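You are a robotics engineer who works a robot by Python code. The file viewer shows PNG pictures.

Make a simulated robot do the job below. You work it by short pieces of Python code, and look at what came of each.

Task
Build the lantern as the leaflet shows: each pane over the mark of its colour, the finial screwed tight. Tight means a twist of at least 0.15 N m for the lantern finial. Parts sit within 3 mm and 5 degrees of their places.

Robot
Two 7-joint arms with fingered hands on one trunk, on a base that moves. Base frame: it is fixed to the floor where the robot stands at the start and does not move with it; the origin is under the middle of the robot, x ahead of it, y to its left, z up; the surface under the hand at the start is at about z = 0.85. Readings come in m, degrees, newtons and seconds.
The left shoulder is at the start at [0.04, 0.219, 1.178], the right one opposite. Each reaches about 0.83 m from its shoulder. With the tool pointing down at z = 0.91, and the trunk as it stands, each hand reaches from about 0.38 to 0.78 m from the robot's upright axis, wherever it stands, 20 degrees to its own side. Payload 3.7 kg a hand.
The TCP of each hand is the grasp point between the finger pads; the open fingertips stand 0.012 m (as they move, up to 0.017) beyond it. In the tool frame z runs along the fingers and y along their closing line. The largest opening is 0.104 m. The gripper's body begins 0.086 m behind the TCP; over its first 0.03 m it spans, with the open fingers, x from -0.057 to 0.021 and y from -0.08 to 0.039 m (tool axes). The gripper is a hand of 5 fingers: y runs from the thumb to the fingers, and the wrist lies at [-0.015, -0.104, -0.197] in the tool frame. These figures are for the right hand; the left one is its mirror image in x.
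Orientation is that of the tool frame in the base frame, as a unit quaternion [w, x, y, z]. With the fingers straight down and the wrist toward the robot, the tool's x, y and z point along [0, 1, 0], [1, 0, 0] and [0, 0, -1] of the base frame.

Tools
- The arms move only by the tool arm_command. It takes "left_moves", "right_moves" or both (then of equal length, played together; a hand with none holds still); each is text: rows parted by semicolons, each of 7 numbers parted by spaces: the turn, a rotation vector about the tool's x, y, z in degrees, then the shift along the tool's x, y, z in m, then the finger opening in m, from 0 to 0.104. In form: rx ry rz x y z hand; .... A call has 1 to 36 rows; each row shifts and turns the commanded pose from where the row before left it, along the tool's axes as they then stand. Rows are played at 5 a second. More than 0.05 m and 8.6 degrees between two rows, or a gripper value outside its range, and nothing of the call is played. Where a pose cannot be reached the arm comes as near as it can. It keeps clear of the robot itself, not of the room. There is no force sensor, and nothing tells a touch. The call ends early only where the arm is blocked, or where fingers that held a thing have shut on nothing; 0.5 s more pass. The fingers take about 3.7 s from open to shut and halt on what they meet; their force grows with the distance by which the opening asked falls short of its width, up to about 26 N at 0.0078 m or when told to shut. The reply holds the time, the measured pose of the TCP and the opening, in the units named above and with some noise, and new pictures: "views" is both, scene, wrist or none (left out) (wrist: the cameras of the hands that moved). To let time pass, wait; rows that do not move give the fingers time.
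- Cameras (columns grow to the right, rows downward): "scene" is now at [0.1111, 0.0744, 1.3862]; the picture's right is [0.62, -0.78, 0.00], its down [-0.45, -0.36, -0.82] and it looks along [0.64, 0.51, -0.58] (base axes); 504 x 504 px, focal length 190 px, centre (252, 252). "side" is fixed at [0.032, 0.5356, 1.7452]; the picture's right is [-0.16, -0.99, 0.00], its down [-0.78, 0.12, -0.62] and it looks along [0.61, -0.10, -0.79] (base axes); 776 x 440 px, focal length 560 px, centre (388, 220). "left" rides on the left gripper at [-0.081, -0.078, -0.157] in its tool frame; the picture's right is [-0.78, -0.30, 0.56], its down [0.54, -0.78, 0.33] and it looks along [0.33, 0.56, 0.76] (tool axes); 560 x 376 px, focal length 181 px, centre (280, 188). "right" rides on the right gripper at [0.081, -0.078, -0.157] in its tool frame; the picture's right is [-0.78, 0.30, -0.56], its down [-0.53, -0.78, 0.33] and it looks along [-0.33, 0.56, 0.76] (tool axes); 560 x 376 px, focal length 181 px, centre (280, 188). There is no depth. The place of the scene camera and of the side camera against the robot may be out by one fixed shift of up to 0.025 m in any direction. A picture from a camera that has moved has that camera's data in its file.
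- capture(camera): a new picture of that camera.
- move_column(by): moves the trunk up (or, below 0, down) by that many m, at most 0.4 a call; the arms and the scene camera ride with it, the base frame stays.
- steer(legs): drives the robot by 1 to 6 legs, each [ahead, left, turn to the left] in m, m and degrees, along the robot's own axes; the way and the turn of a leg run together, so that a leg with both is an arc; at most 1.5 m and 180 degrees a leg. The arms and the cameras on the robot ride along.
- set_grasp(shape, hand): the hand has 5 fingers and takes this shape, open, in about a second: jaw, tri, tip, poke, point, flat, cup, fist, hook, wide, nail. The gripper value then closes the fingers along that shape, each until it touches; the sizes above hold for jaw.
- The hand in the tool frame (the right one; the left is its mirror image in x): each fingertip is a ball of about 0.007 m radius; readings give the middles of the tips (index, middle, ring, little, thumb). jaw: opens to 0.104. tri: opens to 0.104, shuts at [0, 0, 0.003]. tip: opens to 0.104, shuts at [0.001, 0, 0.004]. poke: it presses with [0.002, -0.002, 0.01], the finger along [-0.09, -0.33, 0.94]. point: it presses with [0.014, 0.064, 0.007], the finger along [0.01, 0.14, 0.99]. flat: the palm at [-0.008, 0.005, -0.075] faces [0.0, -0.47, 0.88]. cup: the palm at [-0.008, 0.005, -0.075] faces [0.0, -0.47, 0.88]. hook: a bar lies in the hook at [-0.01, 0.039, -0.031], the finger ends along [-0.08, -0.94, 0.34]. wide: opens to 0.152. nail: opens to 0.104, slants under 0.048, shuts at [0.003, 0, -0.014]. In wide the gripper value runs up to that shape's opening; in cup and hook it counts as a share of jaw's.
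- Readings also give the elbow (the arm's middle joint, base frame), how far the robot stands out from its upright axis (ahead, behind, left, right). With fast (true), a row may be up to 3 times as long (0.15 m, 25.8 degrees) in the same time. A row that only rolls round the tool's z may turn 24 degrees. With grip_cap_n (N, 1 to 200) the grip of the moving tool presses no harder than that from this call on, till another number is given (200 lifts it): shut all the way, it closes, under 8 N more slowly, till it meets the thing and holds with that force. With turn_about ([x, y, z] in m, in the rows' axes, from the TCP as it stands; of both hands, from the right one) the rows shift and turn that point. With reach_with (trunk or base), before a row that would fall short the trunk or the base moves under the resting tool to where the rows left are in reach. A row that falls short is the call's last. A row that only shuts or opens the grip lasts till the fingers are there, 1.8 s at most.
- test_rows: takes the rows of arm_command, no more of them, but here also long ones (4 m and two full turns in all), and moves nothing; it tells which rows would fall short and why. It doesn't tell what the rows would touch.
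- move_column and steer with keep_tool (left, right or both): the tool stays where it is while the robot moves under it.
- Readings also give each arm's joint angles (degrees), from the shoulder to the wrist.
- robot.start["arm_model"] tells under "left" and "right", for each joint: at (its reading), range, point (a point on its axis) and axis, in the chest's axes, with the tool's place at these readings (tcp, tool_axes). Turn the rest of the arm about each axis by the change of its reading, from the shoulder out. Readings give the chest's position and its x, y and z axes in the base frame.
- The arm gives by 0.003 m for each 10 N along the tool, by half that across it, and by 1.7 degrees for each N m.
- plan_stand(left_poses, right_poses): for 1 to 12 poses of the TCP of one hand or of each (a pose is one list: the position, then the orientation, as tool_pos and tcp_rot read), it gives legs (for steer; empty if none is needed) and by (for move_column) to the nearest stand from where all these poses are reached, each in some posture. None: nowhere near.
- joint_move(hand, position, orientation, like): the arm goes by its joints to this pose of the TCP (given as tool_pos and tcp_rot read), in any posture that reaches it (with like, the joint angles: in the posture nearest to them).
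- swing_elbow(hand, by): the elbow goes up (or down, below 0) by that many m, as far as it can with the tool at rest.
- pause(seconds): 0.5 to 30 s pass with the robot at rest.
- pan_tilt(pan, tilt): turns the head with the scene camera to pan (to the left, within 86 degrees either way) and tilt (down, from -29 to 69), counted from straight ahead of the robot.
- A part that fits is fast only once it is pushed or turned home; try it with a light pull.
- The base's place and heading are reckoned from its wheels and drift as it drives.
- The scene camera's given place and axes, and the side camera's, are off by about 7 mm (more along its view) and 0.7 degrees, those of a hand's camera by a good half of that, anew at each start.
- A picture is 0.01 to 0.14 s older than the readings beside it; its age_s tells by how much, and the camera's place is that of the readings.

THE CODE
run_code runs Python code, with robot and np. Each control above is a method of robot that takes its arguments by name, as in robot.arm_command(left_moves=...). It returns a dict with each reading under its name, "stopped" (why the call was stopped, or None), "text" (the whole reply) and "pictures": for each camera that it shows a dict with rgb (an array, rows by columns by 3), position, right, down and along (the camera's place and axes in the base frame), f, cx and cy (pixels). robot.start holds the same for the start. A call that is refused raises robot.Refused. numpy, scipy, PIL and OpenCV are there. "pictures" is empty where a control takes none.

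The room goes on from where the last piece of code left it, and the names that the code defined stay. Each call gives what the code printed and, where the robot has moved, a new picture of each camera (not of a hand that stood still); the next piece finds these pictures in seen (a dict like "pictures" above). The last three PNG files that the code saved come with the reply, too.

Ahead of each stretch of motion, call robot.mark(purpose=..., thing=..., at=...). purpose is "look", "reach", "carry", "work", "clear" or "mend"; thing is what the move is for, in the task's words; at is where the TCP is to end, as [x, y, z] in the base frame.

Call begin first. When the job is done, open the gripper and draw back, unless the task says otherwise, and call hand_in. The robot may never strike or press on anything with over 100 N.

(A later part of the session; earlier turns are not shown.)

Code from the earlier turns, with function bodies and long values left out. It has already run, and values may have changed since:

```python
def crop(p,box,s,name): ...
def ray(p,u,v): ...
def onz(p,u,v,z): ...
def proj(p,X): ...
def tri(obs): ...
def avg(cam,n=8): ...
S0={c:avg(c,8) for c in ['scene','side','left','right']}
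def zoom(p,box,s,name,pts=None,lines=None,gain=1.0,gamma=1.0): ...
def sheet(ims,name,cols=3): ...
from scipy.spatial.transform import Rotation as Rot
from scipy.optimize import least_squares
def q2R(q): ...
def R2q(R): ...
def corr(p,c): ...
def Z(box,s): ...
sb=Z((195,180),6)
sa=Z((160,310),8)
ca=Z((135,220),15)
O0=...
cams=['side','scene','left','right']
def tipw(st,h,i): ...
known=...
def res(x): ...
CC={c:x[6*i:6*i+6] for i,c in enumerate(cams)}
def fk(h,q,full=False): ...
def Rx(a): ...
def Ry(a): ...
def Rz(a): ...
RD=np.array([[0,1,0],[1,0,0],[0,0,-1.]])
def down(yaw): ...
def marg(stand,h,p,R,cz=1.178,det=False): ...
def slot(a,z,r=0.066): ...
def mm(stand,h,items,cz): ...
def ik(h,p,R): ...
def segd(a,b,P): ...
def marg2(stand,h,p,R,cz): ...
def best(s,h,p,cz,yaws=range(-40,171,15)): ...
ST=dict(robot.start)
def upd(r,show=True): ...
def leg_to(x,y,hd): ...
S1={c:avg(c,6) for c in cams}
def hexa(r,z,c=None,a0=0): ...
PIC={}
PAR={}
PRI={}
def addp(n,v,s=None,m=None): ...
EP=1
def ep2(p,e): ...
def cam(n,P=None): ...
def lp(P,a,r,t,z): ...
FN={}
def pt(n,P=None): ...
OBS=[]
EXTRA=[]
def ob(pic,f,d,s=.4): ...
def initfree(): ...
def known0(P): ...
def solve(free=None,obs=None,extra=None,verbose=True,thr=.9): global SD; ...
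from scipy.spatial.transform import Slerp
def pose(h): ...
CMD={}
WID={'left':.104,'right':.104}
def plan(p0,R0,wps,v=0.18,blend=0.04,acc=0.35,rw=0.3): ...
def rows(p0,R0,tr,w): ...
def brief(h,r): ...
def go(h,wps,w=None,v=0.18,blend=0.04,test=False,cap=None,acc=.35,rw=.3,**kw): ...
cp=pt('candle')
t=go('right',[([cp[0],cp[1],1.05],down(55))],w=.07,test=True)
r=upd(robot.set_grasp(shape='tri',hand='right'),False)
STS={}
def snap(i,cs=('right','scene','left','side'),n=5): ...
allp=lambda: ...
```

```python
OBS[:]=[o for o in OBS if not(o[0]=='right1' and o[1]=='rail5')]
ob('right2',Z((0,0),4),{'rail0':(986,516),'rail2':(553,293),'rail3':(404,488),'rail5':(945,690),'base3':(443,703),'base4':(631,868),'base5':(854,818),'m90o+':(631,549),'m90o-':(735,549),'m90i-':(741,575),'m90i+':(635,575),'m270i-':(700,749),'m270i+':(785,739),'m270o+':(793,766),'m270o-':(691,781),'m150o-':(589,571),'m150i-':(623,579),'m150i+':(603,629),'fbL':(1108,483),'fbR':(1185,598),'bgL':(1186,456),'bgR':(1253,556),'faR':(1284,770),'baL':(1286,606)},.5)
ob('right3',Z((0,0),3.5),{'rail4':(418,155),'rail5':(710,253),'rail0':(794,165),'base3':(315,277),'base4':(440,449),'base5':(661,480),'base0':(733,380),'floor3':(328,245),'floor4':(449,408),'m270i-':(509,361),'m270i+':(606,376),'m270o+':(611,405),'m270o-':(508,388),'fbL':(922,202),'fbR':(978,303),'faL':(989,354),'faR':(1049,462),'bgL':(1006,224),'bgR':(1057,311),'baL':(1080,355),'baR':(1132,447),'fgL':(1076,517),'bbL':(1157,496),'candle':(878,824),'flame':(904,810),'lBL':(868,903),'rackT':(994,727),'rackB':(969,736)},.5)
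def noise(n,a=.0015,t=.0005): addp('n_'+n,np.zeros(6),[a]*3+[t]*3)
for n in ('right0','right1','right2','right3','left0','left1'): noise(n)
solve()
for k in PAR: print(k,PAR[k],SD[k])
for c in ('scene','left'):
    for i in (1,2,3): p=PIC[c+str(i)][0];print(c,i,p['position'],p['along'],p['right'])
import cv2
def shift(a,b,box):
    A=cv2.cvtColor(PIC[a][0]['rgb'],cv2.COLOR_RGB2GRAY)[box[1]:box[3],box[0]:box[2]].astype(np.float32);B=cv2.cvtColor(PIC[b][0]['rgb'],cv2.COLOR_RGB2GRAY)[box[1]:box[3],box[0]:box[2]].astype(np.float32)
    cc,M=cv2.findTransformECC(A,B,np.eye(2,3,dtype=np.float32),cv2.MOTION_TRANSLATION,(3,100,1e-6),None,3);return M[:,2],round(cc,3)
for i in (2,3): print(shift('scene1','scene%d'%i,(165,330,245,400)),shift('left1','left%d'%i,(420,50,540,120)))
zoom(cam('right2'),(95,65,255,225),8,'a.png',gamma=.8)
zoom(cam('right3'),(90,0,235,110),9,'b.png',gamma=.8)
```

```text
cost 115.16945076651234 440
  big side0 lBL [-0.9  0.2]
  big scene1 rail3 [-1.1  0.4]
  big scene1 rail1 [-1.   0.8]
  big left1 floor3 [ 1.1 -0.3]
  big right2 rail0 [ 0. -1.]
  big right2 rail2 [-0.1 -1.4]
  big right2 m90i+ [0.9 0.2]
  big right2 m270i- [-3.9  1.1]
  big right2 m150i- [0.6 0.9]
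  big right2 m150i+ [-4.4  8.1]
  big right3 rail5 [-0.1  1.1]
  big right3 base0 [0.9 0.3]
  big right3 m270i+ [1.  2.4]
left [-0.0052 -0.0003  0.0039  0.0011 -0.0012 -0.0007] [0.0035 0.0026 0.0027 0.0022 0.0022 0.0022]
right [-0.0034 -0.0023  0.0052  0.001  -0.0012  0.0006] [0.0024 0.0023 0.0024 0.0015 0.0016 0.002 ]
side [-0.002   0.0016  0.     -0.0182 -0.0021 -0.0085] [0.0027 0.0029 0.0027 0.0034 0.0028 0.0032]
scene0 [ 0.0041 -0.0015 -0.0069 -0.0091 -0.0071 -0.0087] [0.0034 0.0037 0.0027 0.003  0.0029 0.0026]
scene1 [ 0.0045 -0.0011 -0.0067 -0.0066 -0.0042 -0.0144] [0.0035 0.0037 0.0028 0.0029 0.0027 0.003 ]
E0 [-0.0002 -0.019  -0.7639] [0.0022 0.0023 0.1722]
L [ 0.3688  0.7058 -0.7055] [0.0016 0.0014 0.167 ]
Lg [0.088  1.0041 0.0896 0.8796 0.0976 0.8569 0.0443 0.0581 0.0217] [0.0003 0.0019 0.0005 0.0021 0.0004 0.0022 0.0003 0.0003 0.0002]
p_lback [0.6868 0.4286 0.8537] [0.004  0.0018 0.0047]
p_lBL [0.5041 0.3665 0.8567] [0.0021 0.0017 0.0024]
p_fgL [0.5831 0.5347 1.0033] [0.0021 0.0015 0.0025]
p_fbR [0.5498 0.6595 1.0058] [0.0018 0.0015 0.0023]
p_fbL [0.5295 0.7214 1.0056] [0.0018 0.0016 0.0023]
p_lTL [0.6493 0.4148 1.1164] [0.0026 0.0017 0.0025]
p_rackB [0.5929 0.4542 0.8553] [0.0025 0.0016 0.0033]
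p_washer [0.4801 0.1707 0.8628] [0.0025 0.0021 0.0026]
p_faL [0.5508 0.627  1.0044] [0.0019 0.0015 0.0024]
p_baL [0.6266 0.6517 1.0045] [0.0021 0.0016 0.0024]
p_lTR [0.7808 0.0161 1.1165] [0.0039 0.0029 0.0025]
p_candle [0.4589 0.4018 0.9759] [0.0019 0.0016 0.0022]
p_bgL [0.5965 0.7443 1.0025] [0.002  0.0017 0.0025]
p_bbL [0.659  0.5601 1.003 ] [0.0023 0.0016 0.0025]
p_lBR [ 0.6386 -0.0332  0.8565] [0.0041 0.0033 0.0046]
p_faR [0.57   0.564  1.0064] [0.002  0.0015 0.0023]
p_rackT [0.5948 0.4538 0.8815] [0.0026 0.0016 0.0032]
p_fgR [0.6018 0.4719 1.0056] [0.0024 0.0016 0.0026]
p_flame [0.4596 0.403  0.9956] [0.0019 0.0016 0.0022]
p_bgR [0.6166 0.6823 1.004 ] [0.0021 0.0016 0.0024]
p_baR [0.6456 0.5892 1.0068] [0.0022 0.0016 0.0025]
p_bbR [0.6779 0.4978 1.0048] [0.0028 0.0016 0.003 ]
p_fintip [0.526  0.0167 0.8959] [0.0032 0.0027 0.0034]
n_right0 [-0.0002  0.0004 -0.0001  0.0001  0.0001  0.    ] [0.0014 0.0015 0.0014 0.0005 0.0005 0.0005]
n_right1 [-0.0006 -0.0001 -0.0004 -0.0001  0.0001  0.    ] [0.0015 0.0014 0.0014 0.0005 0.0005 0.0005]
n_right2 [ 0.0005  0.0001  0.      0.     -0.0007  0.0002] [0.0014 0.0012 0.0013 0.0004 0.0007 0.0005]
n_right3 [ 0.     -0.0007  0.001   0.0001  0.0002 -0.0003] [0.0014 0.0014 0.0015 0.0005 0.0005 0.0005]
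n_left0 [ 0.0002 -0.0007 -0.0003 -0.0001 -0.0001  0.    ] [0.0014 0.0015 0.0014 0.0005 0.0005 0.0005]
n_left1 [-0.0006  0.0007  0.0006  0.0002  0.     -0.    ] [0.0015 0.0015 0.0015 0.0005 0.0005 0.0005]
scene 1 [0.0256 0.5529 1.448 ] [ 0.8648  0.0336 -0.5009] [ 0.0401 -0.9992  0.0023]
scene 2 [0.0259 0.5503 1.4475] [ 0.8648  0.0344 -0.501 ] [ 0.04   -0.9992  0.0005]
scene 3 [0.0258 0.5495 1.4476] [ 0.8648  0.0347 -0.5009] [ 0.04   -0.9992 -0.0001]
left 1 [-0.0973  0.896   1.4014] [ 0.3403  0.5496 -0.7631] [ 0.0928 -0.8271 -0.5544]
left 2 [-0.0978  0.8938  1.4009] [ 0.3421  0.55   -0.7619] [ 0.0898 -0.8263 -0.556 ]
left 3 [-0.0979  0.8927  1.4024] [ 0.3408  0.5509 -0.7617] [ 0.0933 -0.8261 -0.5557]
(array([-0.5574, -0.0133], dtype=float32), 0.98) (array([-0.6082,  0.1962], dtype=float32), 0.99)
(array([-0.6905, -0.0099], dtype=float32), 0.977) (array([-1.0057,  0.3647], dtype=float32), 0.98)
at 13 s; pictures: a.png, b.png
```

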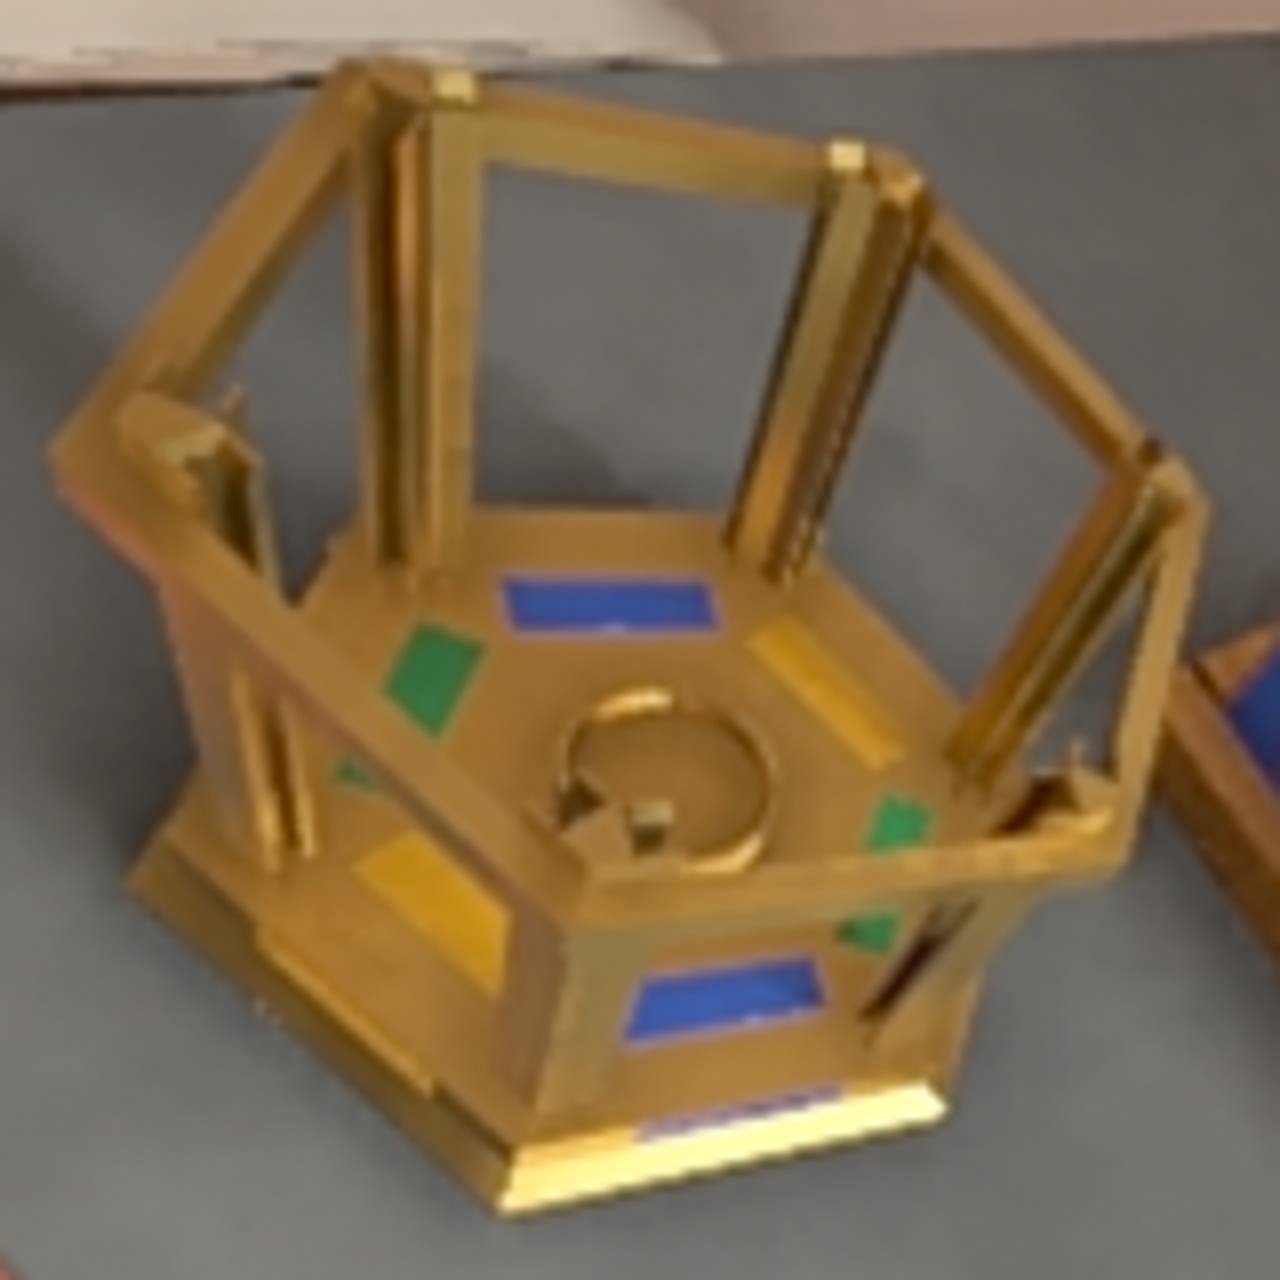

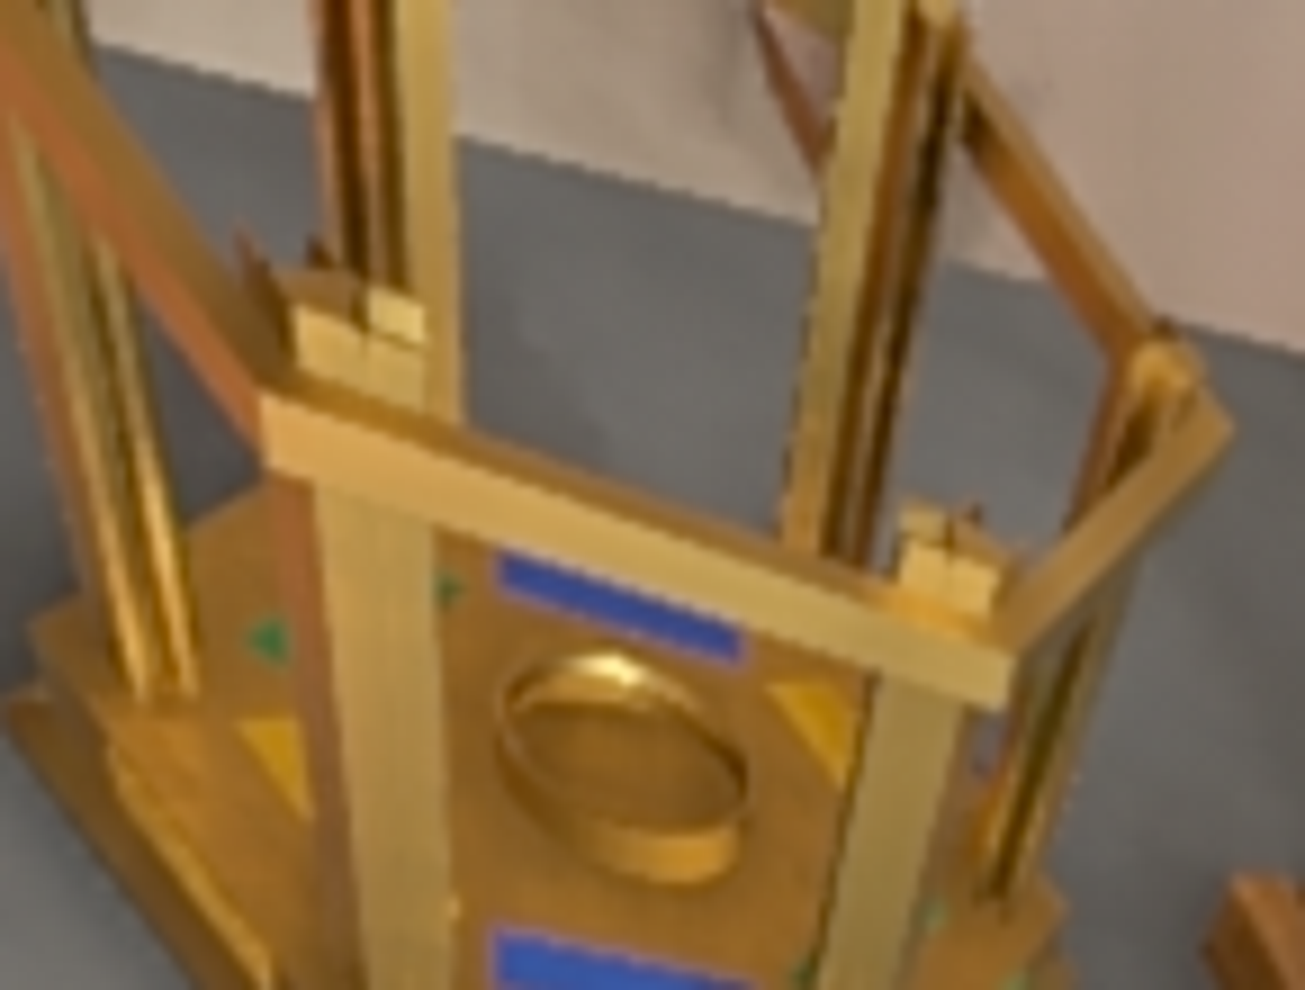

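```python
bad={('right2','m270i-'),('right2','m150i+'),('right3','m270i+'),('right2','rail2'),('right2','rail0')}
OBS[:]=[o for o in OBS if (o[0],o[1]) not in bad];solve()
cp=pt('candle');print(cp,PAR['L'],PAR['Lg'])
OFF={'right':np.array([.0015,-.0012,.0004]),'left':np.zeros(3)}
def to(h,wps,**k): return go(h,[(np.array(p)-OFF[h],R) for p,R in wps],**k)
def grip(h,w,cap=None,n=1):
    kw={'grip_cap_n':cap} if cap else {}
    r=upd(robot.arm_command(**{h+'_moves':'; '.join(['0 0 0 0 0 0 %.4f'%w]*n)},**kw),False);WID[h]=w;brief(h,r);print('   tips',r[h+'_fingertips'])
    if r['stopped']: print(r['text'])
    return r
R=down(55);g=np.array([cp[0],cp[1],.959])+R@[.001,0,0]
to('right',[(g+[0,0,.05],R),(g,R)],w=.056,v=.12,blend=.02)
snap(4)
ring=lambda c,r,z:[np.array([c[0]+r*np.cos(a),c[1]+r*np.sin(a),z]) for a in np.linspace(0,2*np.pi,37)]
tips=lambda h,s=None:[tipw(s or ST,h,i) for i in (0,1,4)]
sheet([zoom(cam('right4'),(200,160,360,300),5,None,pts=tips('right'),lines=[ring(cp,.018,cp[2]),ring(cp,.018,.856)]),zoom(cam('side4'),(385,265,485,355),8,None,pts=tips('right'))],'a.png',2)
```

```text
cost 73.95619489246606 430
  big side0 lBL [-1.   0.2]
  big scene1 rail3 [-1.1  0.4]
  big scene1 rail1 [-1.1  0.8]
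  big left1 floor3 [ 1.1 -0.3]
  big right3 rail5 [0. 1.]
  big right3 base0 [0.9 0.3]
[0.4588 0.4017 0.9758] [ 0.3688  0.7057 -0.6961] [0.088  1.0042 0.0896 0.8792 0.0976 0.8567 0.0445 0.0581 0.0219]
right t 15.3 stop None p [0.4576 0.4037 0.9591] ypr [55.09 -0.18  0.18] w 0.0551 q [68.2, 84.8, -80.2, 107.2, 89.4, -42.2, -7.7] el [0.2089, 0.1027, 1.2135] chest [-0.1115, 0.5359, 1.2273]
   err mm [1.1 0.2 0.5] deg [0.25 0.04 0.09]
at 15 s; pictures: scene, right, side, a.png
```

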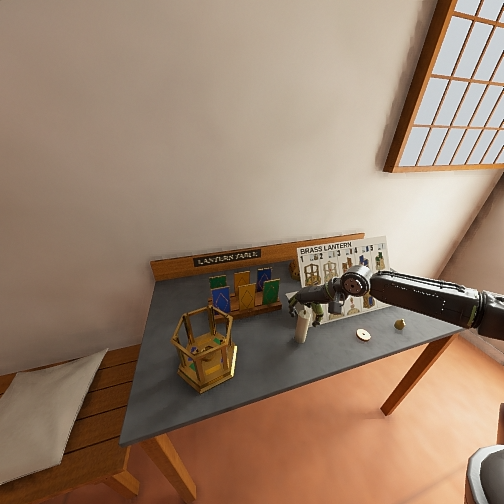

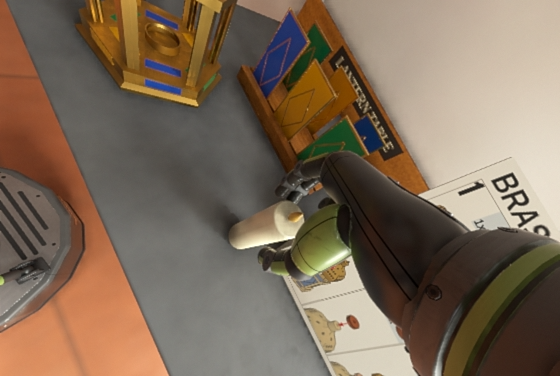

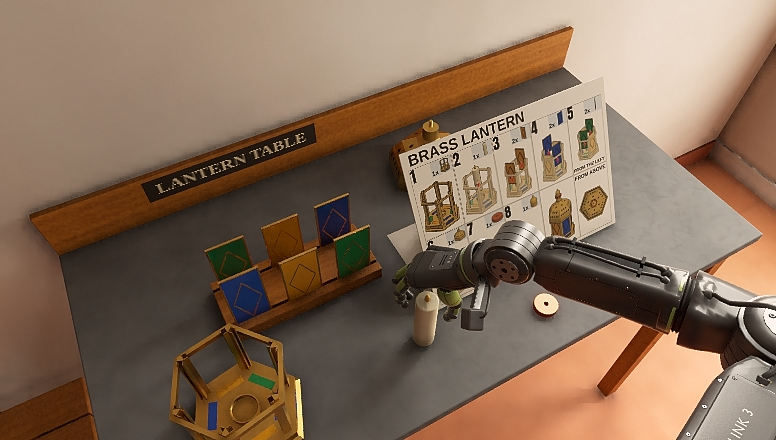

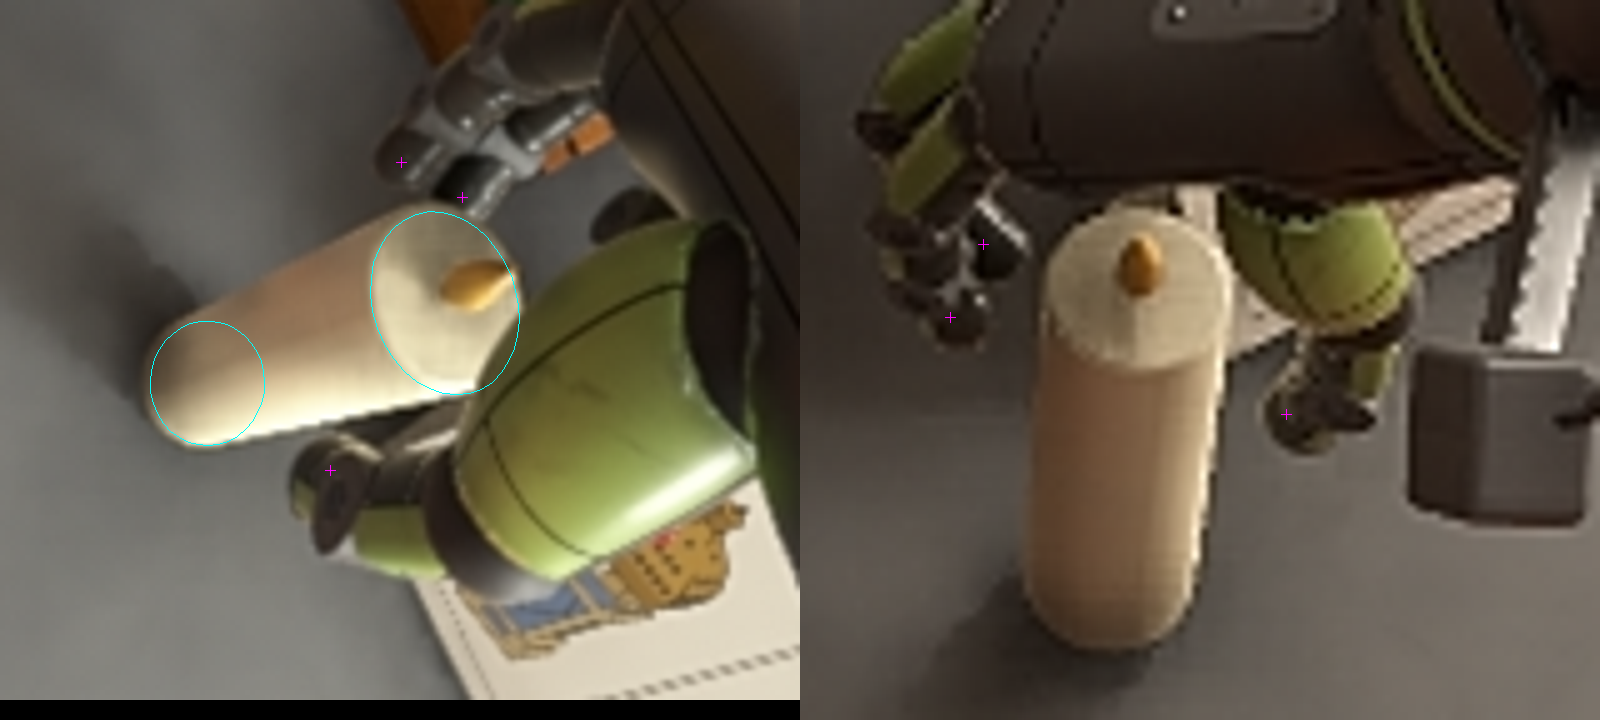

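```python
grip('right',0,cap=10)
snap(5)
sheet([zoom(cam('right5'),(200,160,360,300),5,None,pts=tips('right'),lines=[ring(cp,.0185,cp[2]),ring(cp,.0185,.856)]),zoom(cam('side5'),(385,265,485,355),8,None,pts=tips('right'),lines=[ring(cp,.0185,cp[2]),ring(cp,.0185,.856)])],'a.png',2)
```

```text
right t 17.2 stop None p [0.4576 0.4038 0.959 ] ypr [55.09 -0.18  0.18] w 0.0312 q [68.2, 84.8, -80.2, 107.2, 89.4, -42.2, -7.7] el [0.2077, 0.1015, 1.2114] chest [-0.1115, 0.536, 1.2273]
   err mm [1.1 0.3 0.4] deg [0.25 0.04 0.09]
   tips [[0.0078, 0.0208, 0.0045], [-0.0089, 0.0219, 0.0039], [-0.0253, -0.0068, -0.0603], [-0.036, -0.0073, -0.0661], [0.0012, -0.025, 0.0023]]
at 17 s; pictures: scene, right, side, a.png
```

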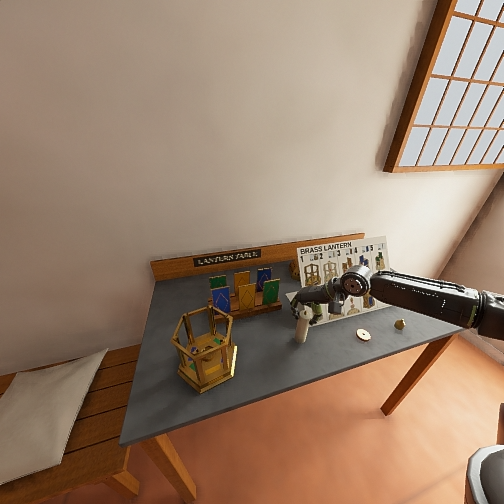

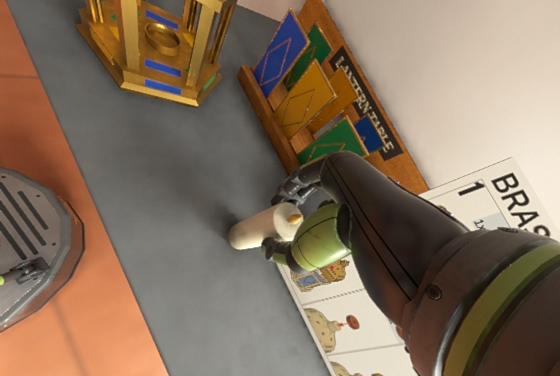

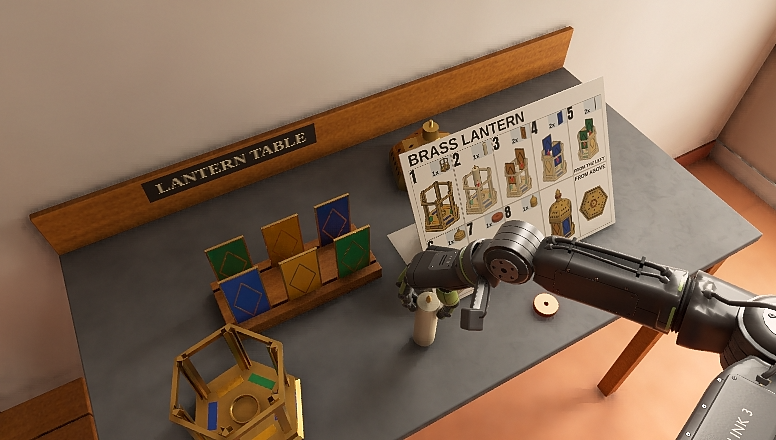

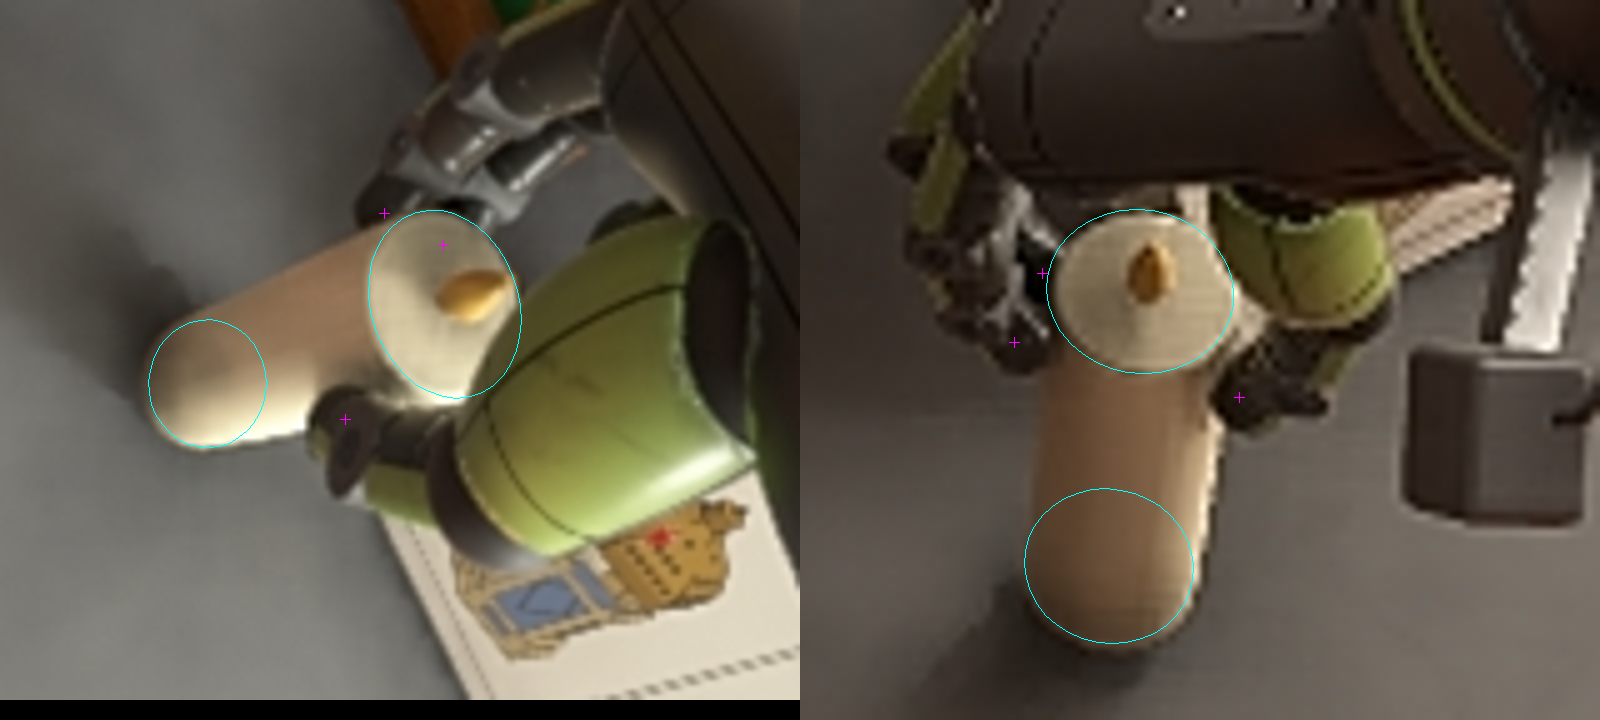

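```python
Lc=np.r_[PAR['L'][:2],0]
robot.mark(purpose='carry',thing='candle',at=[float(Lc[0]),float(Lc[1]),0.983])
OFF['right']=np.array([.001,-.001,.0005])
p0,_=pose('right');R=down(50);t=Lc-R@[0,-.0015,0]
to('right',[(p0+[0,0,.06],down(55)),([.43,.50,1.15],down(54)),(t+[0,0,1.155],R),(t+[0,0,1.012],R)],v=.2,blend=[.03,.05,.035])
snap(6);print(ST['right_fingertips'])
def showc(i):
    ls=[ring(Lc,.0235,.887),hexa(.088,1.004,Lc,PAR['L'][2])]
    sheet([zoom(cam('right%d'%i),(160,130,380,330),4,None,lines=ls,pts=allp(),gamma=.8),zoom(cam('scene%d'%i),(160,290,260,400),8,None,lines=ls,gamma=.7),zoom(cam('left%d'%i),(420,0,560,120),6,None,lines=ls,gamma=.7),zoom(cam('side%d'%i),(160,300,320,440),5,None,lines=ls,gamma=.7)],'a.png',2)
showc(6)
```

```text
right t 21.8 stop None p [0.3688 0.7075 1.0142] ypr [50.12 -0.04 -0.11] w 0.0295 q [83.8, 37.3, -85.4, 109.4, 56.4, -68.7, 53.9] el [0.3409, 0.3239, 1.2026] chest [-0.1099, 0.5379, 1.2298]
   err mm [ 0.1 -0.4  2.7] deg [-0.04 -0.11  0.12]
[[0.0085, 0.021, 0.0041], [-0.0079, 0.0215, 0.0038], [-0.025, -0.0042, -0.0657], [-0.0368, -0.0061, -0.0708], [0.0012, -0.025, 0.0023]]
at 22 s; pictures: scene, right, side, a.png
```

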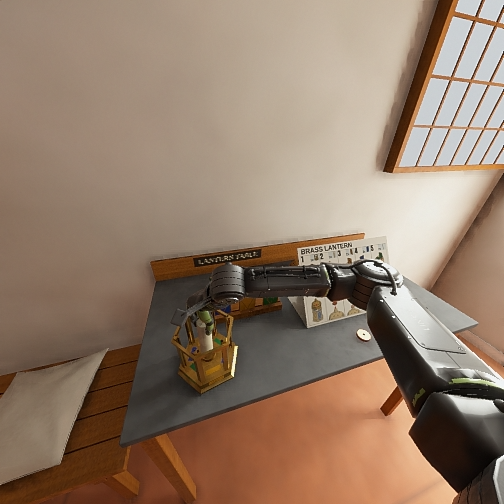

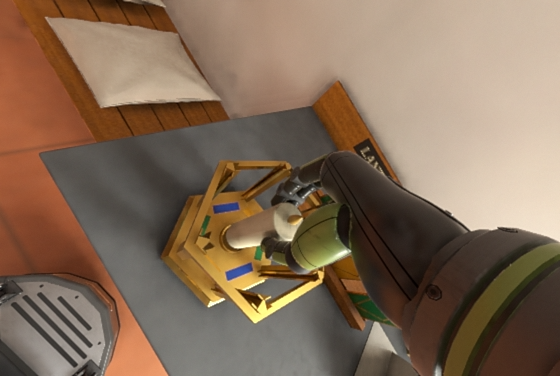

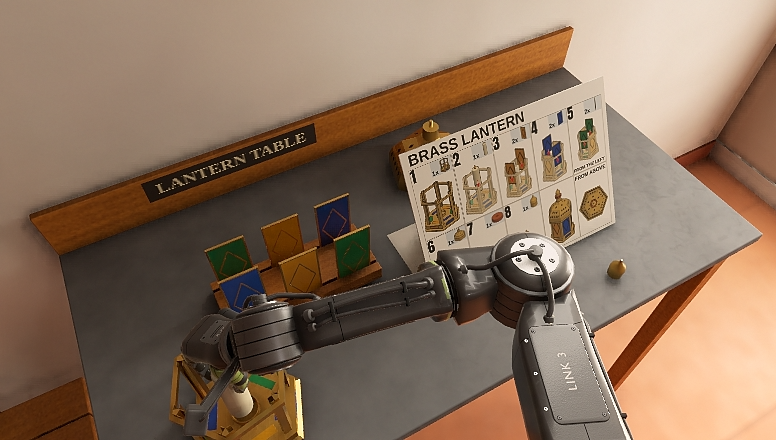

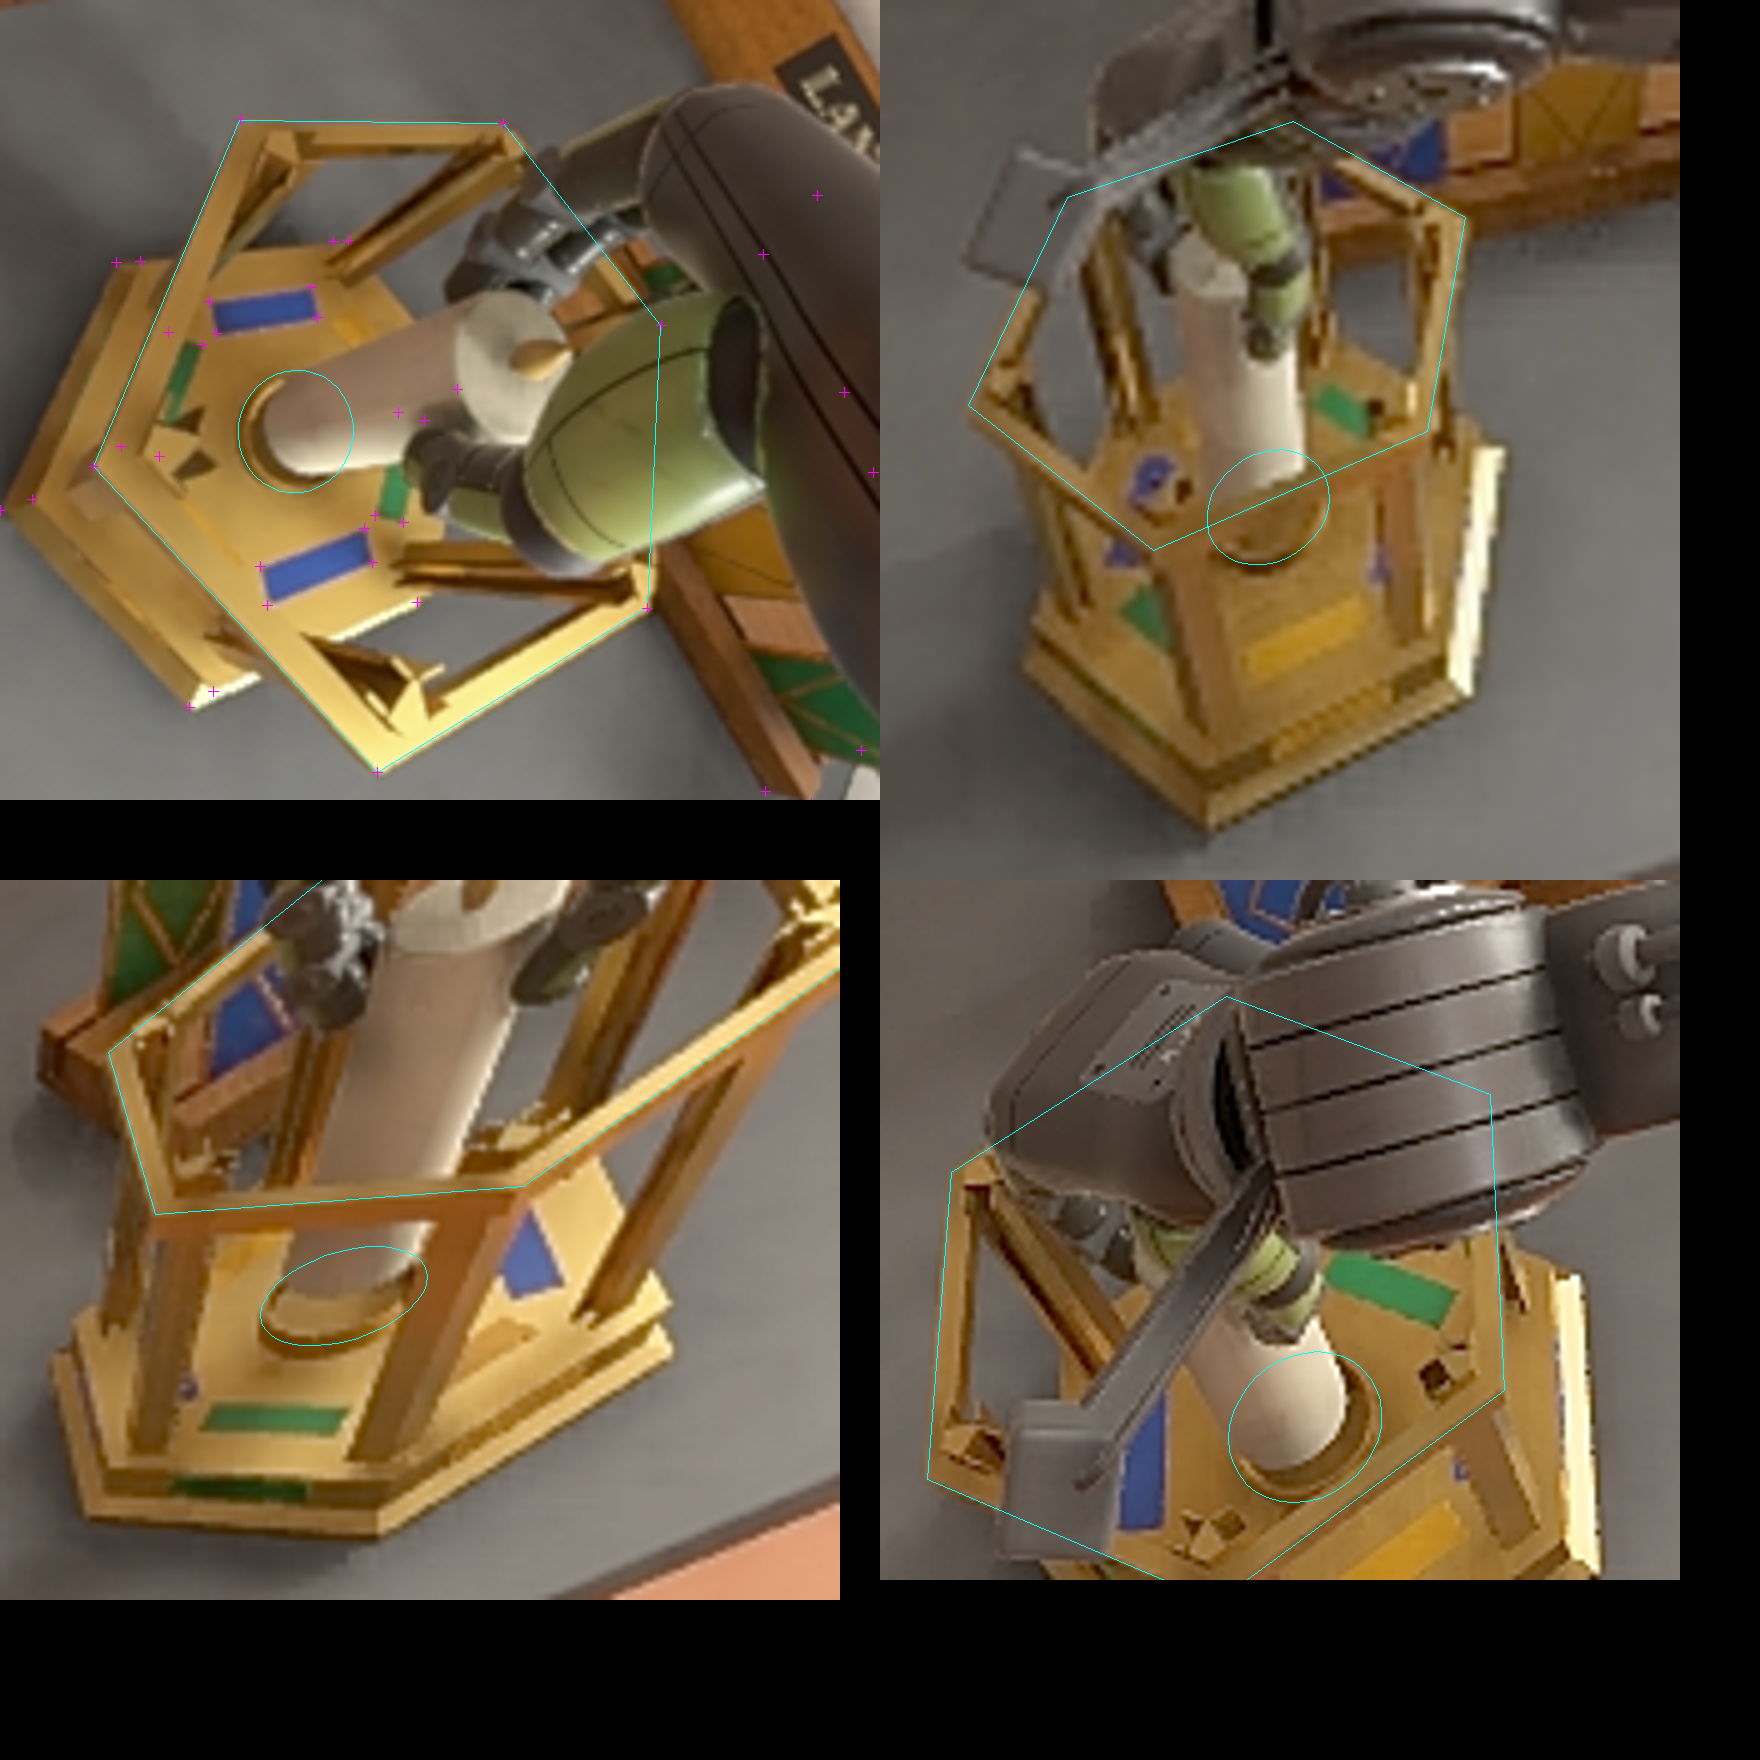

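```python
from scipy.ndimage import map_coordinates, gaussian_filter
def samp(p,uv):
    a=p['rgb'].astype(float)
    return np.stack([map_coordinates(a[:,:,c],[uv[...,1]-.5,uv[...,0]-.5],order=1,mode='nearest') for c in range(3)],-1)
def edge(p,uv,nrm,rng=3,wt=None,sign=0,along=1):
    # strongest edge along the normal; returns offsets and strengths
    s=np.arange(-rng-1,rng+1.01,.125);tg=np.stack([-nrm[:,1],nrm[:,0]],1)
    I=np.mean([samp(p,uv[:,None]+s[None,:,None]*nrm[:,None]+k*tg[:,None]) for k in np.linspace(-along,along,5)],0)
    from scipy.ndimage import gaussian_filter1d
    G=gaussian_filter1d(I,4,axis=1,order=1)*8
    g=np.linalg.norm(G,axis=2) if wt is None else (G@np.array(wt,float))*sign if sign else np.abs(G@np.array(wt,float))
    g=g*(np.abs(s)<=rng);i=g.argmax(1)
    return s[i],g.max(1)
def cyl(p,b,t,r,n=12):
    ax=(t-b)/np.linalg.norm(t-b);d=p['position']-b;d=d-ax*(d@ax);D=np.linalg.norm(d);d/=D;e=np.cross(ax,d);a0=np.arccos(r/D)
    arc=[b+r*(np.cos(a)*d+np.sin(a)*e) for a in np.linspace(-a0,a0,n)]
    return [[arc[0]+(t-b)*s for s in np.linspace(1,0,n)],arc,[arc[-1]+(t-b)*s for s in np.linspace(0,1,n)],[t+r*(np.cos(a)*d+np.sin(a)*e) for a in np.linspace(0,2*np.pi,30)]]
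top=tri([(cam('right6'),160+517/4,130+368/4),(cam('left6'),420+478/6,(903-880)/6)]);print(top)
print(onz(cam('right6'),160+311/4,130+422/4,.910),onz(cam('left6'),420+349/6,(1260-880)/6,.910),onz(cam('side6'),160+(1280-880)/5,300+(1408-880)/5,.910))
b=onz(cam('right6'),160+311/4,130+422/4,.910);t=onz(cam('right6'),160+517/4,130+368/4,1.031);print(b,t)
def showc(i,b,t):
    f=lambda c:cyl(cam(c+str(i)),b,t,.0185)
    sheet([zoom(cam('right%d'%i),(210,185,320,270),8,None,lines=f('right'),gamma=.8),zoom(cam('scene%d'%i),(180,310,240,370),12,None,lines=f('scene'),gamma=.7),zoom(cam('left%d'%i),(450,0,540,90),8,None,lines=f('left'),gamma=.7),zoom(cam('side%d'%i),(205,370,275,435),11,None,lines=f('side'),gamma=.7)],'a.png',2)
showc(6,b,t)
```

```text
(array([0.3702, 0.7031, 1.0303]), [array([ 0.3, -0.4]), array([0.2, 0.2])])
[0.3651 0.7067 0.91  ] [0.3643 0.7089 0.91  ] [0.3667 0.7089 0.91  ]
[0.3651 0.7067 0.91  ] [0.3691 0.7028 1.031 ]
at 22 s; pictures: a.png
```

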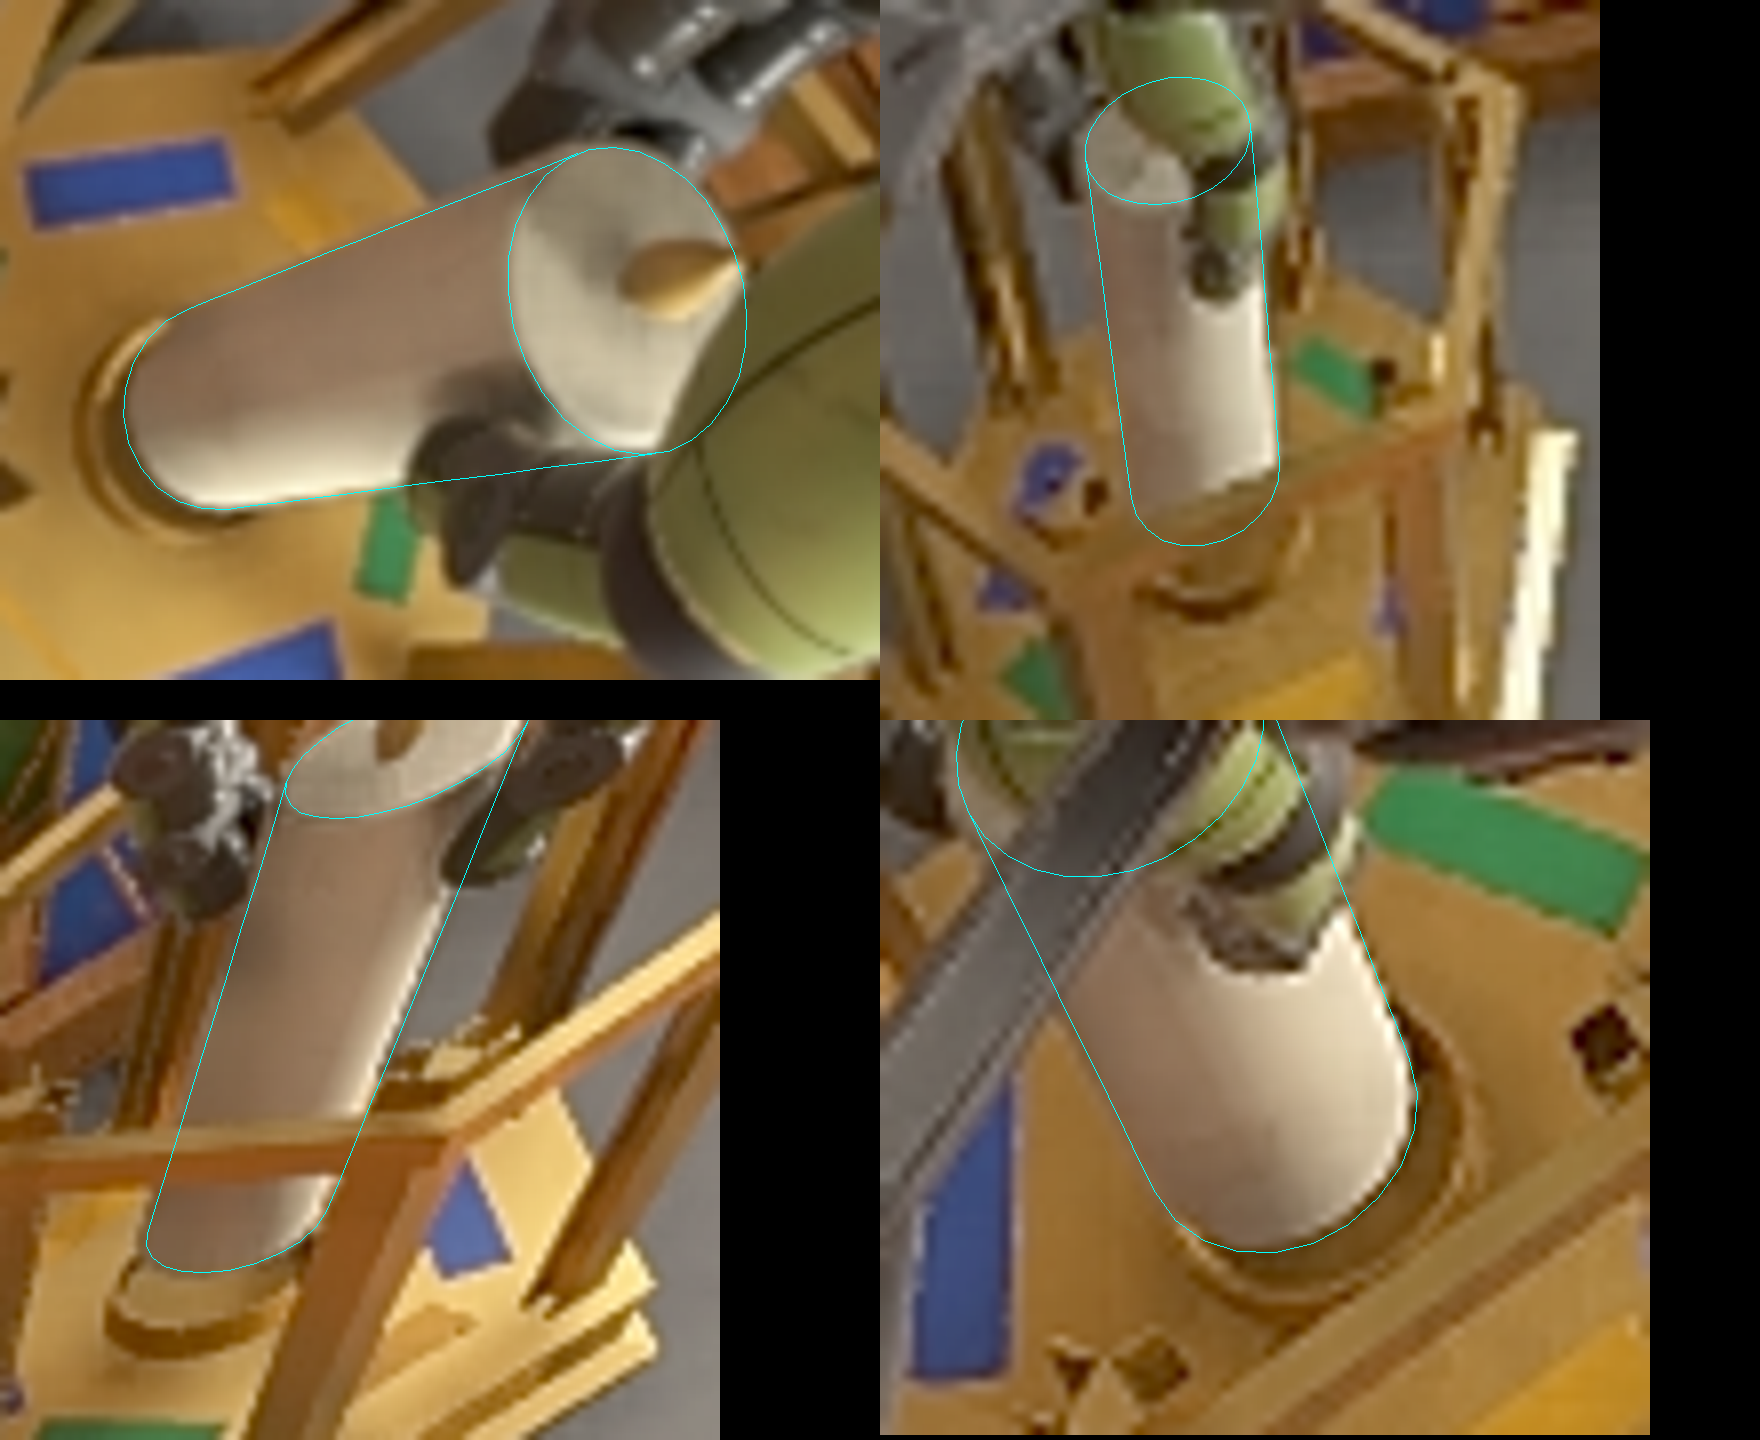

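```python
ob('right6',Z((160,130),4),{'rail2':(240,121),'rail1':(505,123),'rail3':(94,468),'rail4':(380,774),'rail5':(653,607),'base3':(4,509),'base4':(194,711),'base2':(116,265),'m270i-':(260,569),'m270o-':(269,604),'m270o+':(373,565),'m270i+':(366,531)},.5)
ob('right6',Z((210,185),8),{'m90o+':(20,163),'m90o-':(225,137),'m90i-':(241,199),'m90i+':(34,232)},.4)
ob('right4',Z((200,160),5),{'candle':(446,297),'flame':(520,269)},.5)
noise('right6');noise('right4');solve()
for k in ('right','L','Lg'): print(k,PAR[k],SD[k])
Lc=np.r_[PAR['L'][:2],0]
p0,R0=pose('right');zt=pt('candle')[2]+p0[2]-.959
b=onz(cam('right6'),160+311/4,130+422/4,zt-.1205);t=onz(cam('right6'),160+517/4,130+368/4,zt);print(b,t)
def align(a,b):
    a=np.array(a,float)/np.linalg.norm(a);b=np.array(b,float)/np.linalg.norm(b);c=np.cross(a,b)
    return Rot.from_rotvec(c/max(np.linalg.norm(c),1e-12)*np.arctan2(np.linalg.norm(c),a@b)).as_matrix()
def rel(h,dR,frm,to_):
    # commanded pose that takes the held point frm to to_, with the turn dR
    pc,Rc=CMD[h];pm,_=pose(h)
    return (np.array(to_)+dR@(pm-frm)+(pc-pm),dR@Rc)
dR=align(t-b,[0,0,1]);zf=PAR['Lg'][3]
go('right',[rel('right',dR,b,Lc+[0,0,zf+.018]),rel('right',dR,b,Lc+[0,0,zf-.0015])],v=.03,blend=.004)
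snap(7);print(ST['right_fingertips'])
showc(7,Lc+[0,0,zf],Lc+[0,0,zf+.1205])
```

```text
cost 83.23111855353545 478
  big side0 lBL [-1.   0.2]
  big scene1 rail3 [-1.1  0.4]
  big scene1 rail1 [-1.1  0.8]
  big left1 floor3 [ 1.1 -0.3]
  big right2 rail3 [-0.  -0.9]
  big right3 rail5 [0. 1.]
  big right3 base0 [0.9 0.3]
right [-0.0024 -0.0022  0.0063  0.0009 -0.0009  0.0011] [0.002  0.0019 0.002  0.0014 0.0015 0.002 ]
L [ 0.3691  0.7058 -0.6764] [0.0015 0.0013 0.1452]
Lg [0.088  1.0044 0.0895 0.8795 0.0975 0.8572 0.0445 0.0581 0.0219] [0.0003 0.0019 0.0005 0.002  0.0003 0.0021 0.0003 0.0003 0.0002]
[0.3649 0.7073 0.9105] [0.369  0.7031 1.031 ]
right t 23.5 stop None p [0.3691 0.7084 0.9861] ypr [50.13 -0.29 -2.82] w 0.0294 q [81.1, 35.6, -87.6, 108.6, 50.5, -68.5, 55.3] el [0.3406, 0.3285, 1.1886] chest [-0.1119, 0.5368, 1.2272]
   err mm [-0.3 -1.5  7.1] deg [ 0.37 -0.41  0.14]
[[0.0085, 0.021, 0.0041], [-0.0079, 0.0215, 0.0038], [-0.025, -0.0042, -0.0657], [-0.0368, -0.0061, -0.0708], [-0.0006, -0.025, 0.0038]]
at 24 s; pictures: scene, right, side, a.png
```

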